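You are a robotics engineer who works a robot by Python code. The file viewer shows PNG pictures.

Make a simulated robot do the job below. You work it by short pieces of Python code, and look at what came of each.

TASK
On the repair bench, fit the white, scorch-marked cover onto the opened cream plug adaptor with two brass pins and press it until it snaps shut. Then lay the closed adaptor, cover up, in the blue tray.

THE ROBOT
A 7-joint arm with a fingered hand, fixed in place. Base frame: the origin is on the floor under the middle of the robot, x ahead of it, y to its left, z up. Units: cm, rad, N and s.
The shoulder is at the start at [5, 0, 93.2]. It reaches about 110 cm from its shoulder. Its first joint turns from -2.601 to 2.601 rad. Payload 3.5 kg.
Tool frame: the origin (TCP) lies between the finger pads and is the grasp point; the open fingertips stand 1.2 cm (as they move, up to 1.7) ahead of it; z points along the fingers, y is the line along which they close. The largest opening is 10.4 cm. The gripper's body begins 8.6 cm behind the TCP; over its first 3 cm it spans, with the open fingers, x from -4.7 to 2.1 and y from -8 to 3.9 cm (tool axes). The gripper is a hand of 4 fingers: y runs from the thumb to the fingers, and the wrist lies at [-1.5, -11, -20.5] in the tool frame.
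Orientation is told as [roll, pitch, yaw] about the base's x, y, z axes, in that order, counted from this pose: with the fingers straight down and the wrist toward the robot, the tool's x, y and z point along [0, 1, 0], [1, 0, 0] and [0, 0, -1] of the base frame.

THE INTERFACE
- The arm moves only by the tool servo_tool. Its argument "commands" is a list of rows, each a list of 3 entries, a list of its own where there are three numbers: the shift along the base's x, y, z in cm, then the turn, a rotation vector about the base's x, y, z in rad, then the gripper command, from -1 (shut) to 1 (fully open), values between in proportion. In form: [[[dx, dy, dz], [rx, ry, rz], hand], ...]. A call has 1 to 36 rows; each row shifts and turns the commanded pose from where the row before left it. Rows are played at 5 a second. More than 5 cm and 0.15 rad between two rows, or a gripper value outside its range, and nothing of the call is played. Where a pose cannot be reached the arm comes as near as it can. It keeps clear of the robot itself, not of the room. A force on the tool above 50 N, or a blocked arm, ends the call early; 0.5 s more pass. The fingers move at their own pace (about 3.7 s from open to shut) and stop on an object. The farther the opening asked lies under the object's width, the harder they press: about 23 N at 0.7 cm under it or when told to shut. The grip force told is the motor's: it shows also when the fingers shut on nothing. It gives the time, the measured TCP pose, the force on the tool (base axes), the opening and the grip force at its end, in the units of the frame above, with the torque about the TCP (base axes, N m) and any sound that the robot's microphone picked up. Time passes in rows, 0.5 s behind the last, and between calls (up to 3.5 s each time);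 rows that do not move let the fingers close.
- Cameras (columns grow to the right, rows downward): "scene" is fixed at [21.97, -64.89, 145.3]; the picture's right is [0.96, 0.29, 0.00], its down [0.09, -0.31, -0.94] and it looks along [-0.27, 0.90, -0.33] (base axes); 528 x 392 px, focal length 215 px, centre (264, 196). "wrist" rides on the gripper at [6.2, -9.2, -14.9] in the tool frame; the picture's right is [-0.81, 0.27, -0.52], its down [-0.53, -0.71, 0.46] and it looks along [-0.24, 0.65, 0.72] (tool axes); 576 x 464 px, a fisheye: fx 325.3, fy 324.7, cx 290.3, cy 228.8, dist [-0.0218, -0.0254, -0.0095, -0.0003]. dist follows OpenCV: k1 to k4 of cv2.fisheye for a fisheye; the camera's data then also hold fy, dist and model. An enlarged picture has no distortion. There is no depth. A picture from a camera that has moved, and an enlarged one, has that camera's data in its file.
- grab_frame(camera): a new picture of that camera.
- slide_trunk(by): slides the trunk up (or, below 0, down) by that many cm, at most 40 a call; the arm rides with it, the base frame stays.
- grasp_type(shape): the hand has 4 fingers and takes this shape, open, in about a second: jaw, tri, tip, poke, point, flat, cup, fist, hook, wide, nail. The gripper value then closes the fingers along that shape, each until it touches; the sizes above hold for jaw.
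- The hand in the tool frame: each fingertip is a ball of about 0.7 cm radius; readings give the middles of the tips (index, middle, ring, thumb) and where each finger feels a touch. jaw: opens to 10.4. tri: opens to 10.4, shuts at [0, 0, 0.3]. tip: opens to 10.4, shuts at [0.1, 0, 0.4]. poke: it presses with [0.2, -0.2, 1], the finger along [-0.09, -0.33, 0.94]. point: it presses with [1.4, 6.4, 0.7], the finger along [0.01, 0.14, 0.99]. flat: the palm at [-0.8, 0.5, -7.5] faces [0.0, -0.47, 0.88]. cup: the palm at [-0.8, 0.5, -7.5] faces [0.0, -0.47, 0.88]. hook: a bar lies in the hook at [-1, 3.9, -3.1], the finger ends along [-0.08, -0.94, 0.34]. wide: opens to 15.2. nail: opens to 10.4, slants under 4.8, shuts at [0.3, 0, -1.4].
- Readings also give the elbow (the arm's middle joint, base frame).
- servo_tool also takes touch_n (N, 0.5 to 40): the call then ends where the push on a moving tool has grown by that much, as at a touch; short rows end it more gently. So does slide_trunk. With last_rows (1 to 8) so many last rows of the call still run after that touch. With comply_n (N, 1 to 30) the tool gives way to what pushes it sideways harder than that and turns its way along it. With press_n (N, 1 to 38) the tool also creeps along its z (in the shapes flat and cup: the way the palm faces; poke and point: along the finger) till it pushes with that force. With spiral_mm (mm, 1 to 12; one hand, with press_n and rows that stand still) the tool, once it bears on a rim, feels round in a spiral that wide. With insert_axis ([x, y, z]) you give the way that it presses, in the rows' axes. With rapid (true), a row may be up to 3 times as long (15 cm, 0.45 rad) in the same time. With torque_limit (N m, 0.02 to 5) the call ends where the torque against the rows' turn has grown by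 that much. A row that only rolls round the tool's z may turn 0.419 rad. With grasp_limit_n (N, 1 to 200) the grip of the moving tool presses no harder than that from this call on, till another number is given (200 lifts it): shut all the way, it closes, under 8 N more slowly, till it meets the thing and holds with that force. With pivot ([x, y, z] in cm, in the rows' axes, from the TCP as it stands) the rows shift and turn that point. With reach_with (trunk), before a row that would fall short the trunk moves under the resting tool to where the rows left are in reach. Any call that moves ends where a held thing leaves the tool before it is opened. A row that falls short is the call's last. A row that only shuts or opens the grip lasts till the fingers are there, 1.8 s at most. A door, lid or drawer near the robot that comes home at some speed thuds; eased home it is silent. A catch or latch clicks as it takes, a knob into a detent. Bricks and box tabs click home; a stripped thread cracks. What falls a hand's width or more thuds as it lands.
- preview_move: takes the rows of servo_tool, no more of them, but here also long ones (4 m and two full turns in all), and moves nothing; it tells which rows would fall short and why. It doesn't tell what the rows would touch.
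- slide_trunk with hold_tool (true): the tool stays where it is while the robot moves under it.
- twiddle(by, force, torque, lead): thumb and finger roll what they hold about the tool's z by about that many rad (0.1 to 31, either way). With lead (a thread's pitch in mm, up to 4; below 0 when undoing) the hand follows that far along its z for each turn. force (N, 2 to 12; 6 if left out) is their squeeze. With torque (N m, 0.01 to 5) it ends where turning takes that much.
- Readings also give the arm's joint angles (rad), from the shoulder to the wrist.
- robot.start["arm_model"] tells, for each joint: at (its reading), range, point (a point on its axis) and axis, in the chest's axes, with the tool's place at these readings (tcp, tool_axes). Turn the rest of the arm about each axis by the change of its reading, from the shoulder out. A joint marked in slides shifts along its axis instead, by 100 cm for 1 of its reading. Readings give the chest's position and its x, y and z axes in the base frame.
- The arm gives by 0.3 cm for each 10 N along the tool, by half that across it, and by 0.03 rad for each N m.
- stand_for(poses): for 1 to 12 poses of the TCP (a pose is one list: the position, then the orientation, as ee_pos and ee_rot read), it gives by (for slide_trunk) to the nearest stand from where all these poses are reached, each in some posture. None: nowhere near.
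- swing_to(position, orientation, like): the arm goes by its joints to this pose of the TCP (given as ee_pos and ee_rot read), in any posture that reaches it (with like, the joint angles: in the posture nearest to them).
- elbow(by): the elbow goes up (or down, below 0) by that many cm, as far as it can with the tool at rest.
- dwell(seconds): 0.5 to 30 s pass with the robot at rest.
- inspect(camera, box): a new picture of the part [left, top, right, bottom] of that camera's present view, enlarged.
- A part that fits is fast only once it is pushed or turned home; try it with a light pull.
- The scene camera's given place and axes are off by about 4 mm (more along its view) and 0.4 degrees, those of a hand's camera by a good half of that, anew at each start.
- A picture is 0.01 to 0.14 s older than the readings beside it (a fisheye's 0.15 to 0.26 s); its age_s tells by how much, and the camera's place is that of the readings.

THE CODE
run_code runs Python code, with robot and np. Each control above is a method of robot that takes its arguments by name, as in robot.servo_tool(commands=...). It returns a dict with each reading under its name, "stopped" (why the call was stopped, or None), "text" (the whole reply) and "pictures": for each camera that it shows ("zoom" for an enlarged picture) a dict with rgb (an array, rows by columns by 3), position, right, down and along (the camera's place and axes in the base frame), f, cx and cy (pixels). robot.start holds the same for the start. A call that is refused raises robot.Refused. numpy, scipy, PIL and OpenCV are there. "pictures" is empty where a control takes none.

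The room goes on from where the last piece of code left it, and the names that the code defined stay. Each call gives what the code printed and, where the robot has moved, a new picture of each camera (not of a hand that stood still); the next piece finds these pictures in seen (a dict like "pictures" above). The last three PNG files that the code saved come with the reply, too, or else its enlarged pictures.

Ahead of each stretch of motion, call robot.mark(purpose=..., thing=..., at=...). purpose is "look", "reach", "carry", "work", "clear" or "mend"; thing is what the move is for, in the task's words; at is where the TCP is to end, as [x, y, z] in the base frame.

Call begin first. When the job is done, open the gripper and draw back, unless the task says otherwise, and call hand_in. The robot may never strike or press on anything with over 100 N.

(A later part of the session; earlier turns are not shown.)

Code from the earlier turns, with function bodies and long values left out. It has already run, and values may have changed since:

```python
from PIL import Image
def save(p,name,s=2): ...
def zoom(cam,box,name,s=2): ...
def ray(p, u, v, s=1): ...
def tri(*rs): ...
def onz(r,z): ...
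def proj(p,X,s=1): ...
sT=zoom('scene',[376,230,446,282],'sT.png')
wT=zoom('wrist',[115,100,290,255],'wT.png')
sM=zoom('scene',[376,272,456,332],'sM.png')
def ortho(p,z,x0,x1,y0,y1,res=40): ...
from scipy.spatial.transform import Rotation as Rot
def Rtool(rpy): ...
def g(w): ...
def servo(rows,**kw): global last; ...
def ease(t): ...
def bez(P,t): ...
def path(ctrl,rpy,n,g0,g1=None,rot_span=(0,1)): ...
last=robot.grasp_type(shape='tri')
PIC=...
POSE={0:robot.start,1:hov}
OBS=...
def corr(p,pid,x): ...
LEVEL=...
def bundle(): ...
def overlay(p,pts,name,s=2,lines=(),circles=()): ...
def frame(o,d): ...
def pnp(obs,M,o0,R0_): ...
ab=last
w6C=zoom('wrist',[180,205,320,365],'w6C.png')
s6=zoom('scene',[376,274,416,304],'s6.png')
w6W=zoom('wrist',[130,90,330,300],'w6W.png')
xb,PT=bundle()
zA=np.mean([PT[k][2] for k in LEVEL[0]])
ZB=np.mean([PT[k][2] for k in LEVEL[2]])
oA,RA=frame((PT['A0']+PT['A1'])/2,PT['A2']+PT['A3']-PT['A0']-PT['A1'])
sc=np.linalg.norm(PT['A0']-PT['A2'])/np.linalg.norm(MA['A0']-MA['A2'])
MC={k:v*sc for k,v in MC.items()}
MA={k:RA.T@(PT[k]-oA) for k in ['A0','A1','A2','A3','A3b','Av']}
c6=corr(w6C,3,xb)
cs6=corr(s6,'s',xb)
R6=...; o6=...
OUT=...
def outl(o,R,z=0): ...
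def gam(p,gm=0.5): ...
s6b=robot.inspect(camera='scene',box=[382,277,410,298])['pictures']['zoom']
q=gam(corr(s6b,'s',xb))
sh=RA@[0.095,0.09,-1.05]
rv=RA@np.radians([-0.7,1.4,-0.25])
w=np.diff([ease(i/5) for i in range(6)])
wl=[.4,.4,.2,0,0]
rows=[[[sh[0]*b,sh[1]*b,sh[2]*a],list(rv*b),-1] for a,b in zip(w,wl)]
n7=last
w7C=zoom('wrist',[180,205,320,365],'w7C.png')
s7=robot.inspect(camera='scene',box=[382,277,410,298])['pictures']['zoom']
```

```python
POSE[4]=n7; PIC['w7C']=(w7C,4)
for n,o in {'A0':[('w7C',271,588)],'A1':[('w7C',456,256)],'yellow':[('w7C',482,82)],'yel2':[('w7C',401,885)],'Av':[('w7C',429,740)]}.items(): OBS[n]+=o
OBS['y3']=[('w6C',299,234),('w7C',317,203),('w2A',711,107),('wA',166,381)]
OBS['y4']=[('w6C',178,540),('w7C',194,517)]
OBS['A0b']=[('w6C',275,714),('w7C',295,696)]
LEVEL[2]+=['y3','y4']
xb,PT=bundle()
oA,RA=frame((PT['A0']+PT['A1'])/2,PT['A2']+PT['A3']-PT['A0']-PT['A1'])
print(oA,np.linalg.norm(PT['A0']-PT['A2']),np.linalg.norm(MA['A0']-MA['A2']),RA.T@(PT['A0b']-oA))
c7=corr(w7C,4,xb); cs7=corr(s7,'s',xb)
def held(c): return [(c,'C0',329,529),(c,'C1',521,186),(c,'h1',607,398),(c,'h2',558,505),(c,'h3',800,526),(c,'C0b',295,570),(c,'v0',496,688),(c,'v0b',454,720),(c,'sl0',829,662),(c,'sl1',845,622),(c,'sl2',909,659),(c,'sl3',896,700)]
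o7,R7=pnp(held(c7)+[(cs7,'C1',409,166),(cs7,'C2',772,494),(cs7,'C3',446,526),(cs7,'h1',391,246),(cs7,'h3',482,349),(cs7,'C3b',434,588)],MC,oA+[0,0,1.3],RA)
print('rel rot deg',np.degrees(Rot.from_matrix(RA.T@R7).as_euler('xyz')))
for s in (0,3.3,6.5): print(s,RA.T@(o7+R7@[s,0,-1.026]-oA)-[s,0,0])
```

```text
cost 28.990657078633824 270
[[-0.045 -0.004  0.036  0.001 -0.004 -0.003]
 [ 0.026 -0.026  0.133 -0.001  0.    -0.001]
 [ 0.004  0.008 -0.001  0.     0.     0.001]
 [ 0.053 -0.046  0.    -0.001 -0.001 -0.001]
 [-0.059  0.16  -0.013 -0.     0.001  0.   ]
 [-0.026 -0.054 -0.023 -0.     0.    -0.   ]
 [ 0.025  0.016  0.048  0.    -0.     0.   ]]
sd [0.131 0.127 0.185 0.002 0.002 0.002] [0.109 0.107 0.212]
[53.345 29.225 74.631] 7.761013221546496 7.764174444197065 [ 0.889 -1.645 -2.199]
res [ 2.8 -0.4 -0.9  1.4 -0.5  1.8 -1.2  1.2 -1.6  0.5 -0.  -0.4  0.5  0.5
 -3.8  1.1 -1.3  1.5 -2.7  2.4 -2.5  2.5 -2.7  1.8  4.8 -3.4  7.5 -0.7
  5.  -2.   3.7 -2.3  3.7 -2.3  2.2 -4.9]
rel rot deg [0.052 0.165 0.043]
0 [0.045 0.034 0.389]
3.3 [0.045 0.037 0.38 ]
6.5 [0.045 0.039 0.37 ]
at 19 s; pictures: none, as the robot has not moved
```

```python
robot.mark(purpose='work',thing='white, scorch-marked cover onto the cream plug adaptor',at=[55.08,25.38,75.55])
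sh=RA@[-0.04,-0.05,0]
rows=[[[sh[0],sh[1],-0.05],[0,0,0],-1]]+[[[0,0,-0.08],[0,0,0],-1]]*7
r=servo(rows,touch_n=4)
w8C=zoom('wrist',[180,205,320,365],'w8C.png')
s8=robot.inspect(camera='scene',box=[382,277,410,298])['pictures']['zoom']; save(gam(s8),'s8.png',2)
```

```text
t: 21.3
ee_pos: [55.1, 25.48, 75.75]
ee_rot: [0.018, 0.009, 0.427]
ft_force: [-0.1, 1.0, 1.6]
wrist_torque: [0.0, -0.08, 0.01]
grip_width: 4.41
finger_force: 12.5
shape: tri
fingertips: [[0.9, 2.85, 0.43], [-0.81, 3.04, 0.42], [-2.46, -0.42, -6.63], [-0.05, -3.09, 0.28]]
touch: [[0.88, 2.42, 0.38], [-0.89, 2.45, 0.41], -, [-0.11, -2.63, 0.3]]
joint angles: [-0.438, 1.642, 0.033, 0.021, 0.009, -1.005, 0.017]
elbow: [36.8, 14.84, 95.65]
joints allow a turn about the tool's z of: [1.92, -2.094]
trunk travel left (down, up): [-41.7, 29.3]
chest position: [0.03, 0.1, 93.22]
chest axes: [[1.0, 0.0, 0.0006], [0.0, 1.0, -0.0007], [-0.0006, 0.0007, 1.0]]
stopped in row 8: the force on the tool changed by as much as was asked; the commanded pose now lies on the row's line, as far along as the tool got
w8C.png 3.24 times; it has an f, cx and cy of its own {'position': array([44.32, 27.14, 90.96]), 'right': array([ 0.593, -0.632,  0.499]), 'down': array([-0.436, -0.773, -0.461]), 'along': array([ 0.677,  0.055, -0.734]), 'f': 1052.5, 'cx': 436.4, 'cy': 80.7, 'age_s': 0.166}
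at 21 s; pictures: scene, wrist, w8C.png, s8.png
```

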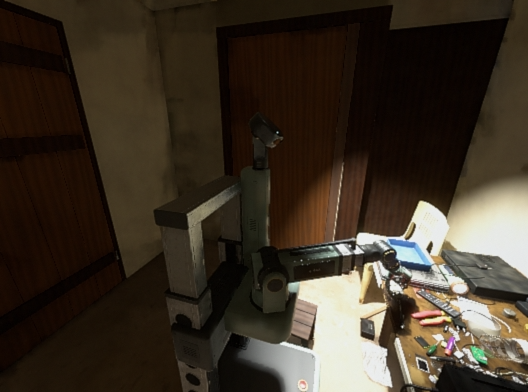

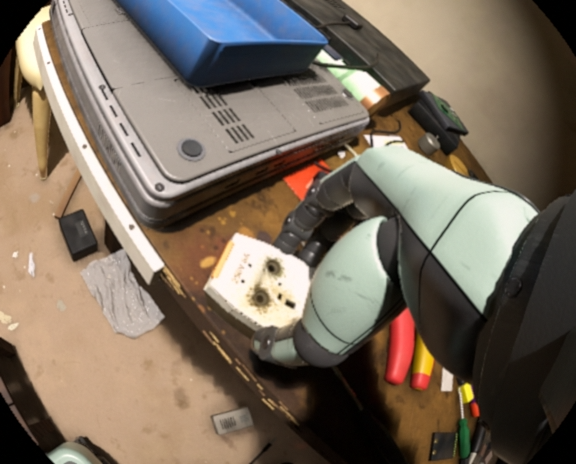

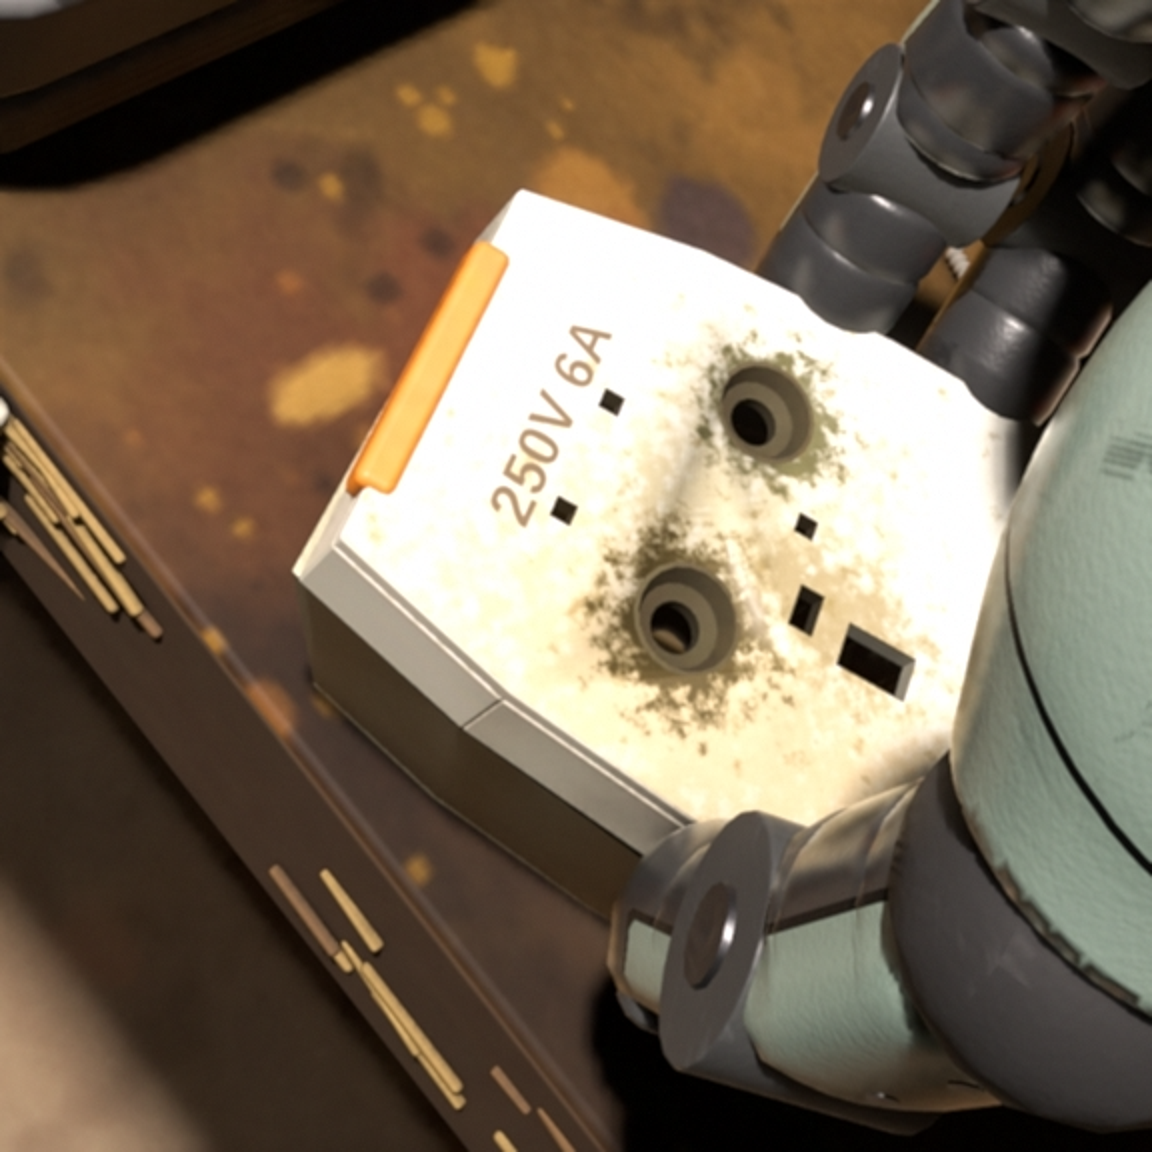

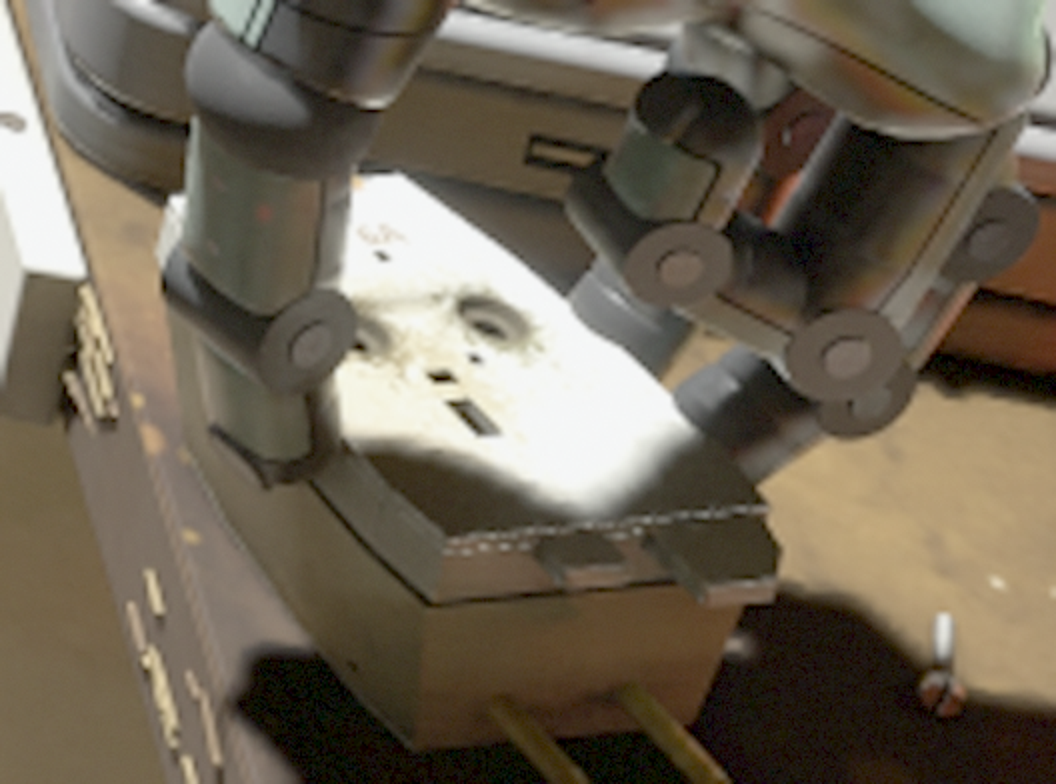

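```python
sh=RA@[-0.05,0.02,0]
rows=[[[sh[0],sh[1],-0.03],[0,0,0],-1]]+[[[0,0,-0.1],[0,0,0],-1]]*9
r=servo(rows,touch_n=22,grasp_limit_n=20)
w9C=zoom('wrist',[180,205,320,365],'w9C.png')
s9=robot.inspect(camera='scene',box=[382,277,410,298])['pictures']['zoom']; save(gam(s9),'s9.png',2)
```

```text
t: 23.7
ee_pos: [55.11, 25.54, 75.49]
ee_rot: [0.02, 0.004, 0.424]
ft_force: [1.0, -1.4, 17.2]
wrist_torque: [0.02, -0.03, -0.02]
grip_width: 4.16
finger_force: 19.9
shape: tri
fingertips: [[0.9, 2.85, 0.43], [-1.02, 2.79, 0.34], [-2.45, -0.37, -6.39], [-0.02, -3.02, 0.27]]
touch: [[0.83, 2.37, 0.38], [-0.94, 2.33, 0.25], -, [-0.03, -2.65, 0.34]]
joint angles: [-0.44, 1.632, 0.033, 0.021, 0.009, -0.99, 0.019]
elbow: [37.08, 15.21, 95.43]
joints allow a turn about the tool's z of: [1.92, -2.094]
trunk travel left (down, up): [-41.7, 29.3]
chest position: [-0.14, 0.09, 93.16]
chest axes: [[1.0, 0.0, 0.0014], [0.0, 1.0, -0.0002], [-0.0014, 0.0002, 1.0]]
heard: snap
w9C.png 3.24 times; it has an f, cx and cy of its own {'position': array([44.38, 27.1 , 90.61]), 'right': array([ 0.59 , -0.632,  0.502]), 'down': array([-0.435, -0.773, -0.462]), 'along': array([ 0.681,  0.054, -0.731]), 'f': 1052.5, 'cx': 436.4, 'cy': 80.7, 'age_s': 0.16}
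at 24 s; pictures: scene, wrist, w9C.png, s9.png
```

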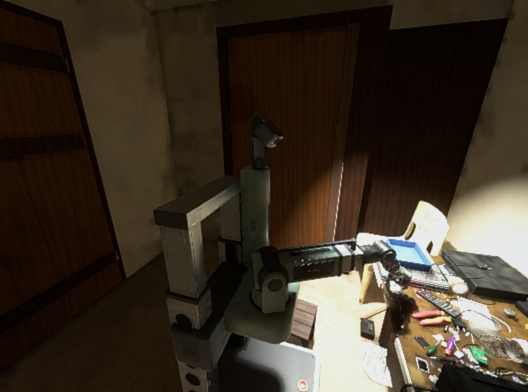

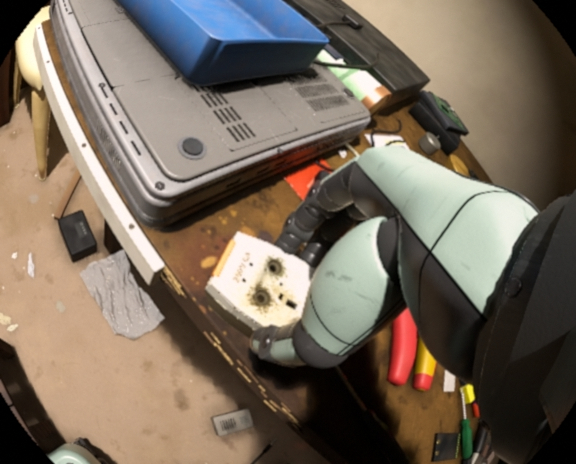

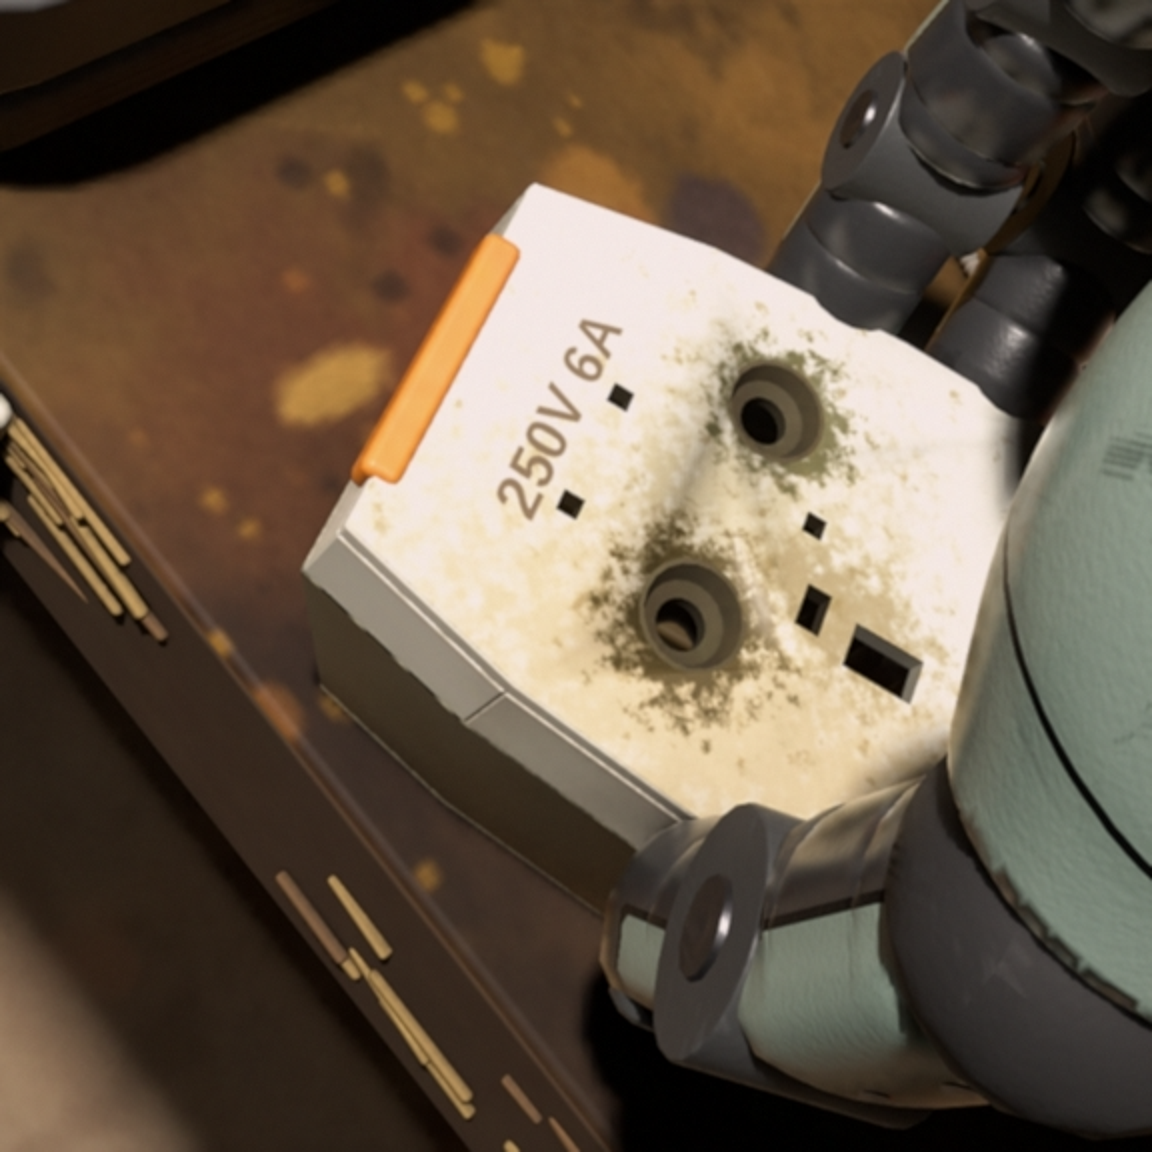

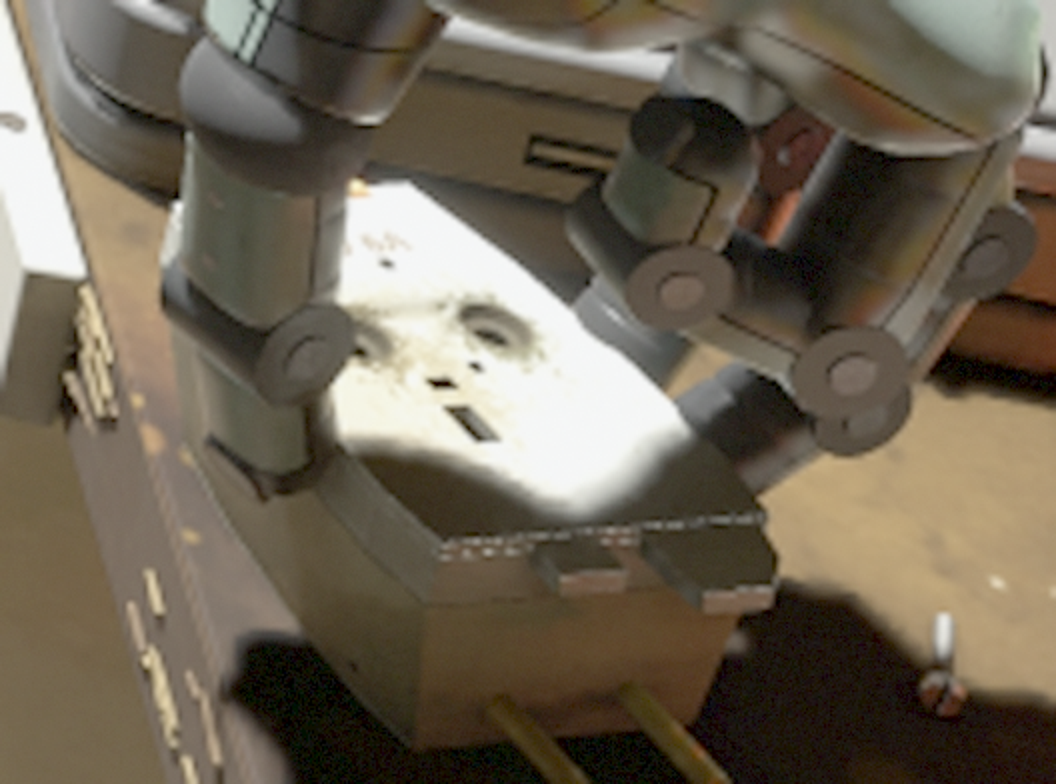

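```python
robot.mark(purpose='carry',thing='closed adaptor to the blue tray',at=[66.0,50.0,80.3])
rows=[[[0,0,d],[0,0,0],-1] for d in (0.3,0.4,0.4,0.4,0.3)]
r=servo(rows)
w10=zoom('wrist',[180,205,320,365],'w10.png')
s10=robot.inspect(camera='scene',box=[376,274,416,304])['pictures']['zoom']; save(gam(s10),'s10.png',2)
csT=corr(sT,'s',xb); cwT=corr(wT,0,xb)
TR=[tri(ray(csT,*a,2),ray(cwT,*b,2))[0] for a,b in [((181,127),(178,492)),((600,183),(470,238)),((838,530),(1058,645)),((328,450),(897,952))]]
print(np.array(TR),np.mean(TR,0),PT['lap1'])
```

```text
t: 25.1
ee_pos: [55.05, 25.59, 76.62]
ee_rot: [0.018, 0.008, 0.425]
ft_force: [0.6, 0.3, -0.6]
wrist_torque: [-0.01, 0.0, 0.0]
grip_width: 4.13
finger_force: 20.4
shape: tri
fingertips: [[0.9, 2.85, 0.43], [-0.94, 2.82, 0.39], [-2.45, -0.37, -6.39], [0.02, -2.95, 0.3]]
touch: [[0.81, 2.36, 0.4], [-0.89, 2.59, 0.41], -, [-0.06, -2.58, 0.31]]
joint angles: [-0.44, 1.66, 0.033, 0.021, 0.009, -1.023, 0.019]
elbow: [37.32, 15.02, 96.13]
joints allow a turn about the tool's z of: [1.92, -2.094]
trunk travel left (down, up): [-41.7, 29.3]
chest position: [-0.05, 0.1, 93.12]
chest axes: [[1.0, 0.0, 0.0005], [0.0, 1.0, -0.0007], [-0.0005, 0.0007, 1.0]]
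w10.png 3.24 times; it has an f, cx and cy of its own {'position': array([44.46, 27.17, 91.87]), 'right': array([ 0.593, -0.632,  0.5  ]), 'down': array([-0.437, -0.773, -0.459]), 'along': array([ 0.676,  0.053, -0.735]), 'f': 1052.5, 'cx': 436.4, 'cy': 80.7, 'age_s': 0.17}
[[58.953 61.741 80.978]
 [72.927 61.741 80.909]
 [73.039 40.342 80.849]
 [58.901 40.47  80.8  ]] [65.955 51.073 80.884] [64.766 34.105 76.502]
at 25 s; pictures: scene, wrist, w10.png, s10.png
```

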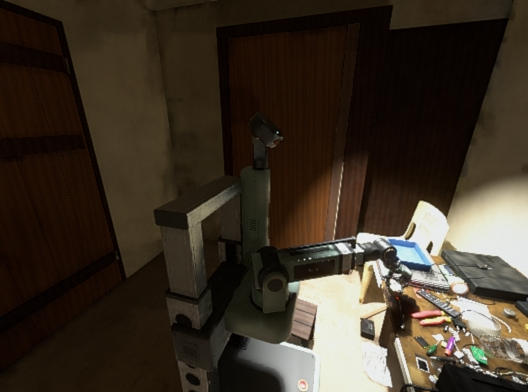

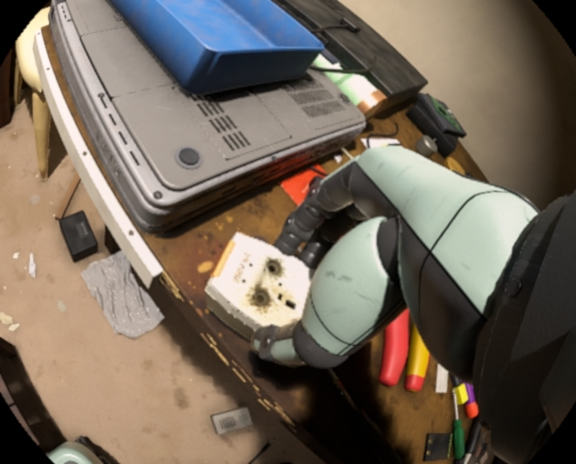

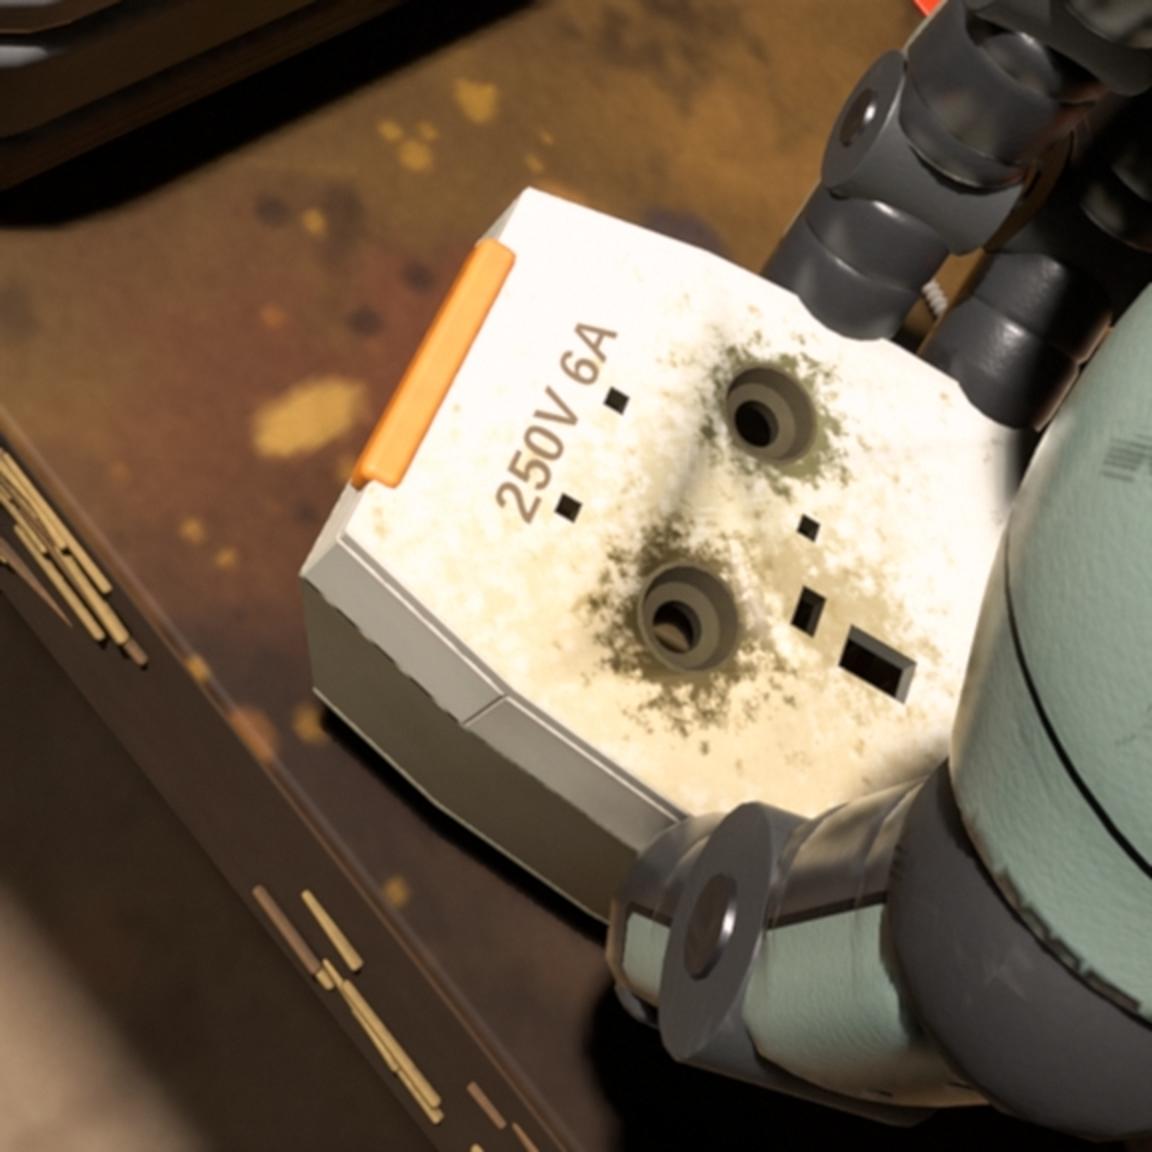

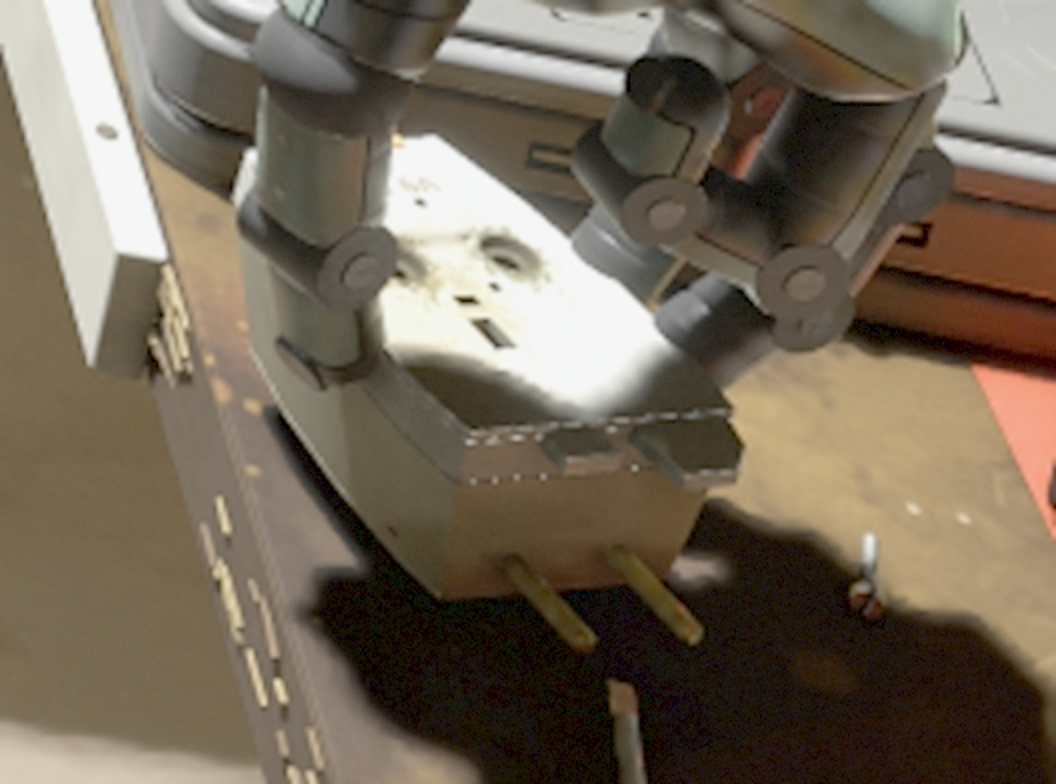

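```python
p=np.array(last['ee_pos'])
rows=path([[p[0],p[1],89],[57,29,90],[66,50.5,92],[66,50.5,89],[66,50.5,81.3]],last['ee_rot'],24,-1)
P=p+np.cumsum([r_[0] for r_ in rows],0)
cl=[q[2]-3.5-80.9 for q in P if 35<q[1]<46]; cl2=[q[2]-3.5-76.9 for q in P if 26.8<q[1]<40]
print(min(cl),min(cl2),max(np.linalg.norm(r_[0]) for r_ in rows))
pv=robot.preview_move(commands=rows)['text']; print(pv)
assert min(cl)>2 and min(cl2)>2 and 'every row is in reach' in pv
robot.mark(purpose='carry',thing='closed adaptor to the blue tray',at=[66.0,50.5,80.25])
r=servo(rows)
if r['stopped'] is None and abs(r['ft_force'][2])<3:
    r=servo([[[0,0,-0.2],[0,0,0],-1]]*3+[[[0,0,-0.12],[0,0,0],-1]]*9,touch_n=3.5)
w11=zoom('wrist',[130,150,370,400],'w11.png')
s11=robot.inspect(camera='scene',box=[376,226,446,278])['pictures']['zoom']; save(gam(s11,.7),'s11.png',2)
```

```text
4.915993846940495 3.533336044549955 3.0540915405598272
every row is in reach
fingertips at the last pose, as now bent (base frame): [[68.2, 52.4, 80.8], [69.0, 50.8, 80.8], [66.8, 47.9, 87.7], [63.3, 49.2, 81.0]]
t: 30.2
ee_pos: [65.86, 50.49, 81.27]
ee_rot: [0.026, 0.007, 0.425]
ft_force: [0.4, 0.4, -0.5]
wrist_torque: [0.01, -0.07, -0.04]
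grip_width: 4.13
finger_force: 19.9
shape: tri
fingertips: [[0.9, 2.85, 0.43], [-0.94, 2.82, 0.39], [-2.45, -0.37, -6.39], [0.02, -2.95, 0.3]]
touch: [[0.85, 2.41, 0.34], [-0.9, 2.51, 0.37], -, [-0.09, -2.68, 0.33]]
joint angles: [-0.702, 1.698, 0.148, 0.138, -0.162, -1.079, 0.318]
elbow: [49.24, 37.67, 100.57]
joints allow a turn about the tool's z of: [1.745, -2.269]
trunk travel left (down, up): [-41.7, 29.3]
chest position: [-0.03, 0.13, 93.12]
chest axes: [[1.0, 0.0, 0.0003], [0.0, 1.0, -0.0011], [-0.0003, 0.0011, 1.0]]
t: 32.4
ee_pos: [66.02, 50.43, 80.36]
ee_rot: [0.024, 0.007, 0.424]
ft_force: [0.2, -0.4, 0.7]
wrist_torque: [-0.01, -0.01, 0.02]
grip_width: 4.11
finger_force: 20.0
shape: tri
fingertips: [[0.9, 2.85, 0.43], [-0.94, 2.82, 0.39], [-2.45, -0.37, -6.39], [0.02, -2.95, 0.3]]
touch: [[0.81, 2.37, 0.43], [-0.98, 2.54, 0.39], -, [-0.01, -2.64, 0.31]]
joint angles: [-0.703, 1.686, 0.148, 0.138, -0.166, -1.066, 0.321]
elbow: [49.16, 37.5, 99.65]
joints allow a turn about the tool's z of: [1.745, -2.269]
trunk travel left (down, up): [-41.7, 29.3]
chest position: [-0.04, 0.13, 93.11]
chest axes: [[1.0, 0.0, 0.0004], [0.0, 1.0, -0.001], [-0.0004, 0.001, 1.0]]
stopped in row 8: the force on the tool changed by as much as was asked; the commanded pose now lies on the row's line, as far along as the tool got
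w11.png 1.89 times; it has an f, cx and cy of its own {'position': array([55.39, 52.02, 95.65]), 'right': array([ 0.593, -0.635,  0.496]), 'down': array([-0.438, -0.771, -0.463]), 'along': array([ 0.676,  0.057, -0.734]), 'f': 615.1, 'cx': 392.0, 'cy': 168.0, 'age_s': 0.18}
at 32 s; pictures: scene, wrist, w11.png, s11.png
```

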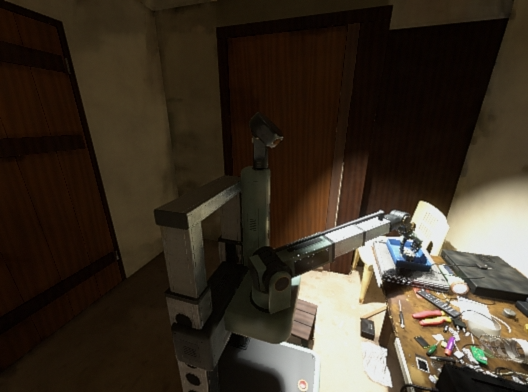

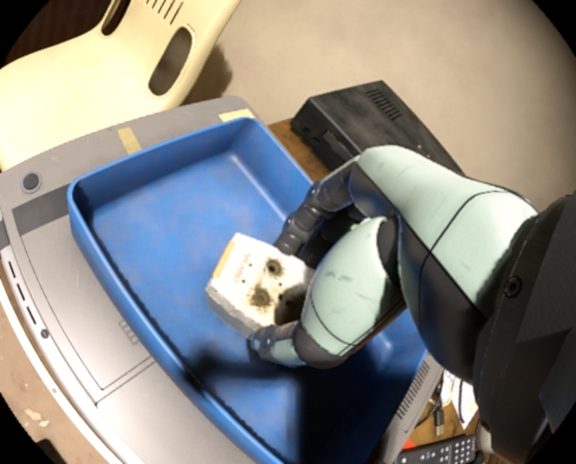

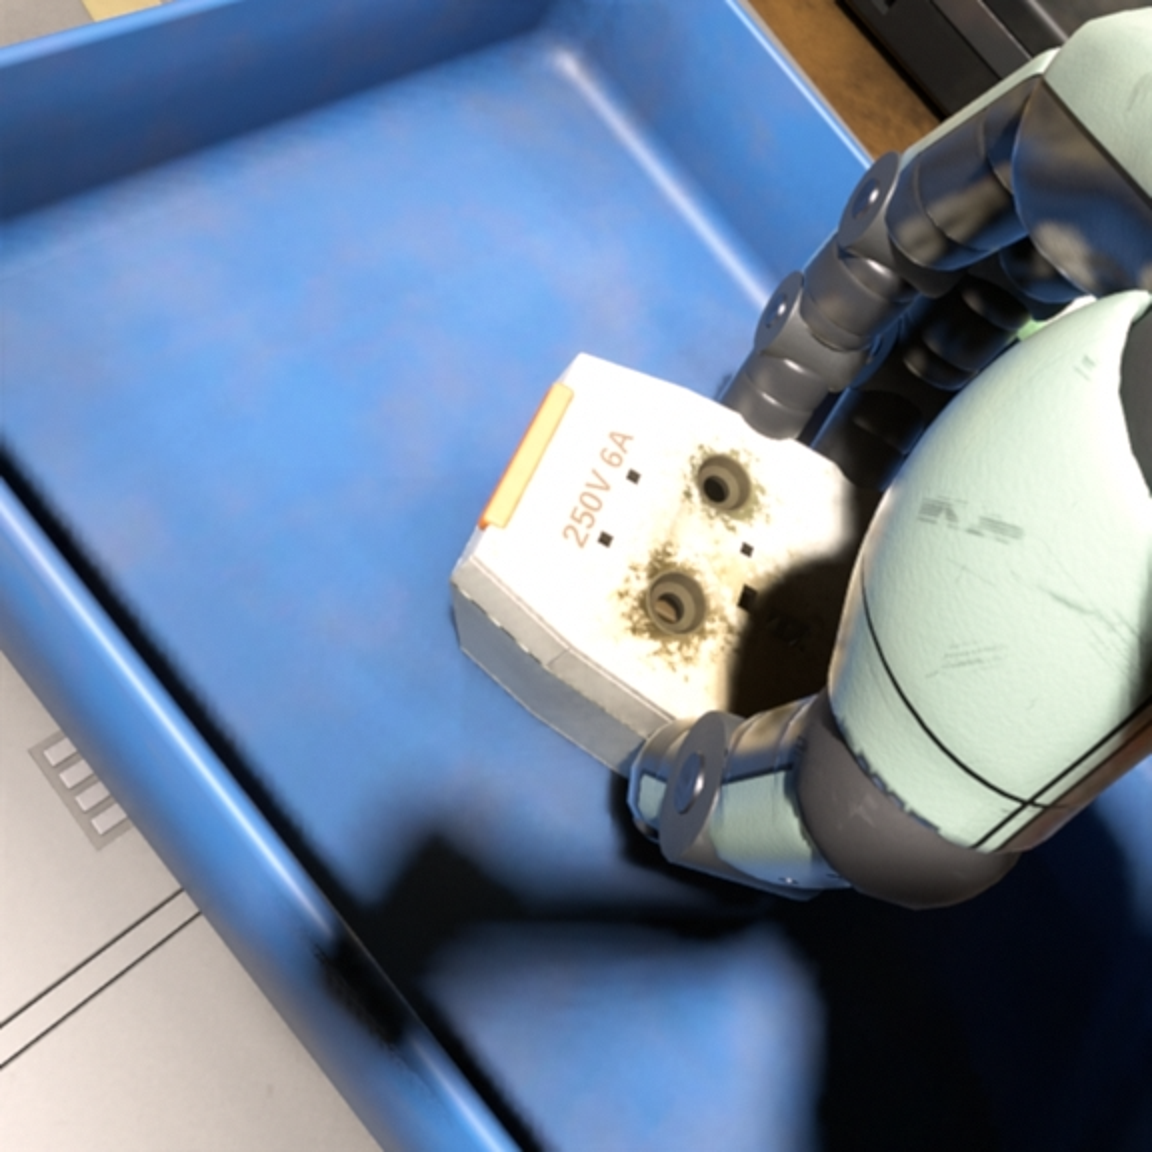

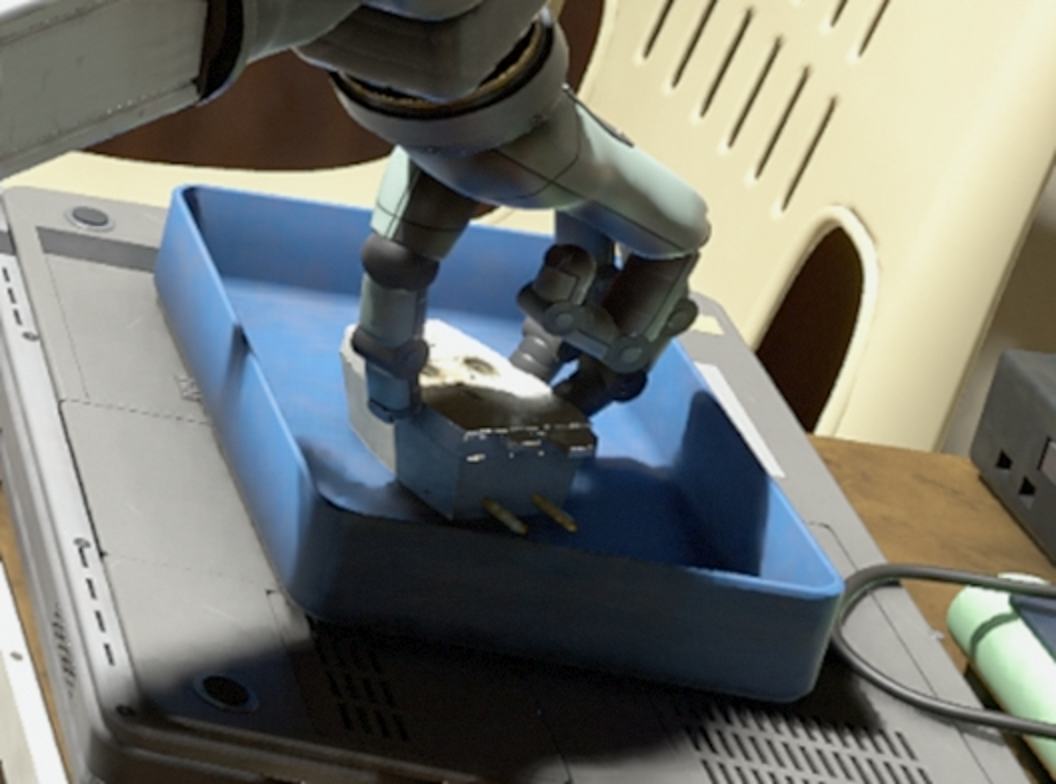

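```python
robot.mark(purpose='clear',thing='closed adaptor in the blue tray',at=[62.0,47.0,95.0])
r=servo([[[0,0,0],[0,0,0],g(7.0)]])
assert r['grip_width']>6.2 and 'touch:' not in r['text']
p=np.array(last['ee_pos'])
rows=path([p+[0,0,7],p+[0,0,11],[62,47,95]],last['ee_rot'],11,g(7.0),1)
for i,row in enumerate(rows): row[2]=g(7.0) if i<3 else 1
r=servo(rows)
s12=robot.inspect(camera='scene',box=[390,238,430,268])['pictures']['zoom']; save(gam(s12,.7),'s12.png',2)
u=proj(last['pictures']['wrist'],[65.8,51,79])[0]
w12=zoom('wrist',[int(u[0]-55),int(u[1]-55),int(u[0]+55),int(u[1]+55)],'w12.png')
sM2=zoom('scene',[376,272,456,332],'sM2.png')
```

```text
t: 33.7
ee_pos: [66.01, 50.43, 80.33]
ee_rot: [0.026, 0.009, 0.424]
ft_force: [-0.5, 0.2, -0.3]
mean force: [0.16, 0.32, 0.93]
wrist_torque: [-0.03, -0.01, 0.01]
grip_width: 6.9
finger_force: 0.1
shape: tri
fingertips: [[0.85, 4.14, 0.41], [-0.93, 4.17, 0.34], [-2.48, -0.64, -5.71], [-0.02, -4.32, 0.22]]
joint angles: [-0.703, 1.686, 0.148, 0.138, -0.164, -1.066, 0.321]
elbow: [49.16, 37.5, 99.65]
joints allow a turn about the tool's z of: [1.745, -2.269]
trunk travel left (down, up): [-41.7, 29.3]
chest position: [-0.03, 0.13, 93.12]
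chest axes: [[1.0, 0.0, 0.0004], [0.0, 1.0, -0.0011], [-0.0004, 0.0011, 1.0]]
t: 36.5
ee_pos: [62.1, 46.95, 95.07]
ee_rot: [0.026, 0.008, 0.424]
ft_force: [0.3, 0.2, -0.4]
wrist_torque: [0.01, -0.02, -0.01]
grip_width: 10.31
finger_force: 0.0
shape: tri
fingertips: [[0.95, 5.68, 0.41], [-0.93, 5.89, 0.41], [-2.48, -0.62, -5.5], [-0.01, -5.89, 0.26]]
joint angles: [-0.702, 1.915, 0.14, 0.129, -0.15, -1.293, 0.281]
elbow: [46.05, 34.52, 112.28]
joints allow a turn about the tool's z of: [1.396, -1.396]
trunk travel left (down, up): [-41.7, 29.3]
chest position: [-0.04, 0.13, 93.12]
chest axes: [[1.0, 0.0, 0.0004], [0.0, 1.0, -0.001], [-0.0004, 0.001, 1.0]]
Traceback (most recent call last):
  File "code25", line 10, in <module>
    u=proj(last['pictures']['wrist'],[65.8,51,79])[0]
           ~~~~~~~~~~~~~~~~^^^^^^^^^
KeyError: 'wrist'
at 36 s; pictures: scene, wrist, s12.png
```

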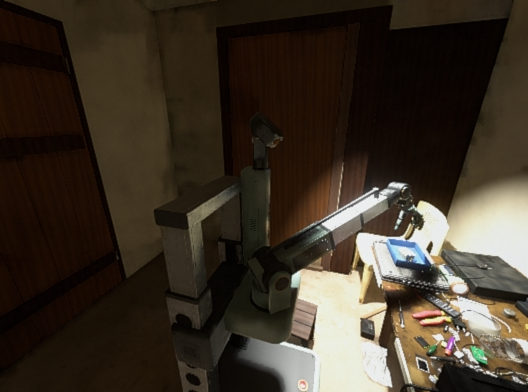

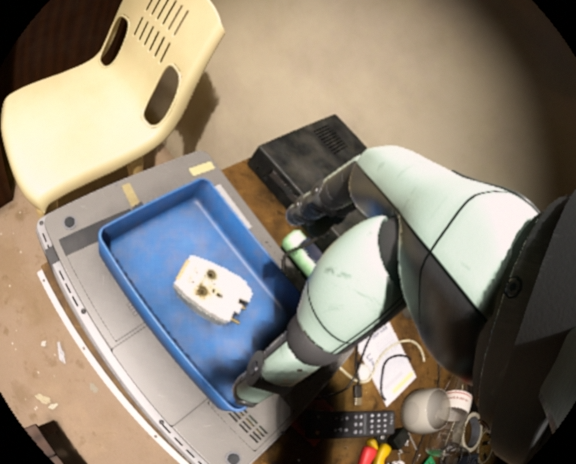

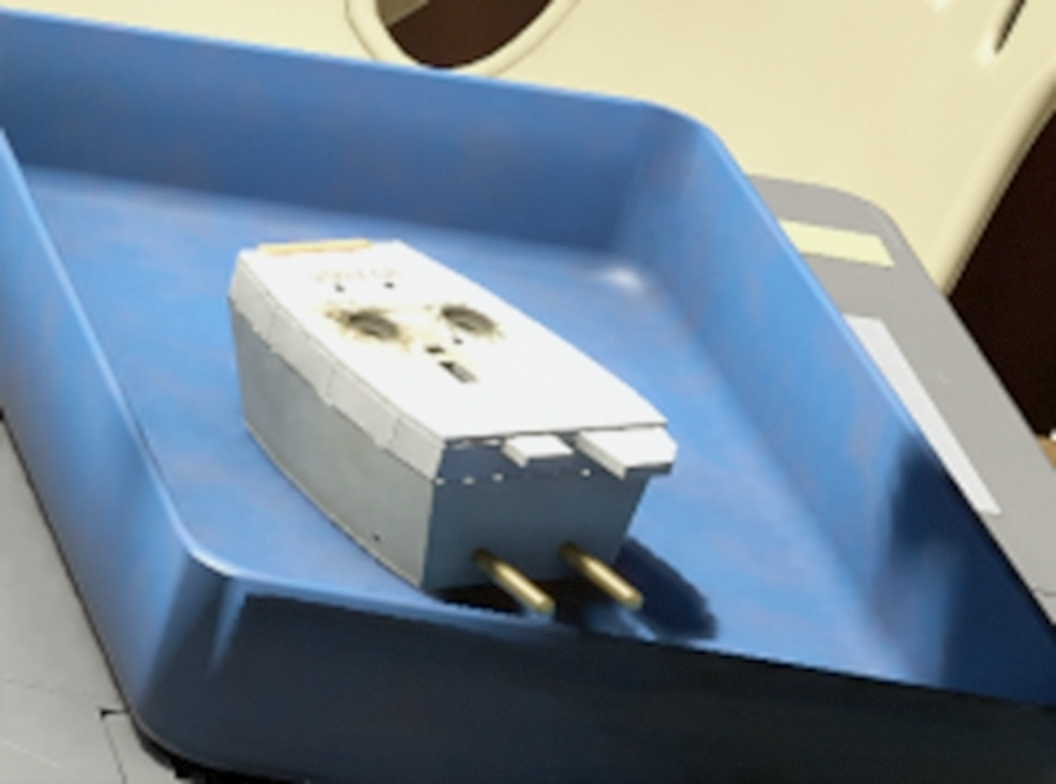

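```python
w12=zoom('wrist',[160,240,270,340],'w12.png')
sM2=robot.inspect(camera='scene',box=[376,272,456,332])['pictures']['zoom']
Image.fromarray(np.vstack([gam(sM,.7)['rgb'],gam(sM2,.7)['rgb']])).resize((1056,1568),Image.BICUBIC).save('cmp.png')
sAll=zoom('scene',[360,230,528,392],'all.png')
```

```text
w12.png 4.61 times; it has an f, cx and cy of its own {'position': array([ 51.45,  48.76, 110.25]), 'right': array([ 0.593, -0.635,  0.494]), 'down': array([-0.438, -0.77 , -0.464]), 'along': array([ 0.675,  0.059, -0.735]), 'f': 1499.1, 'cx': 669.6, 'cy': -24.3, 'age_s': 0.156}
all.png 2.42 times; it has an f, cx and cy of its own {'position': array([ 21.97, -64.89, 145.3 ]), 'right': array([0.958, 0.288, 0.   ]), 'down': array([ 0.095, -0.315, -0.944]), 'along': array([-0.272,  0.904, -0.329]), 'f': 519.7, 'cx': -110.8, 'cy': -82.3, 'age_s': 0.041}
at 36 s; pictures: w12.png, cmp.png, all.png
```

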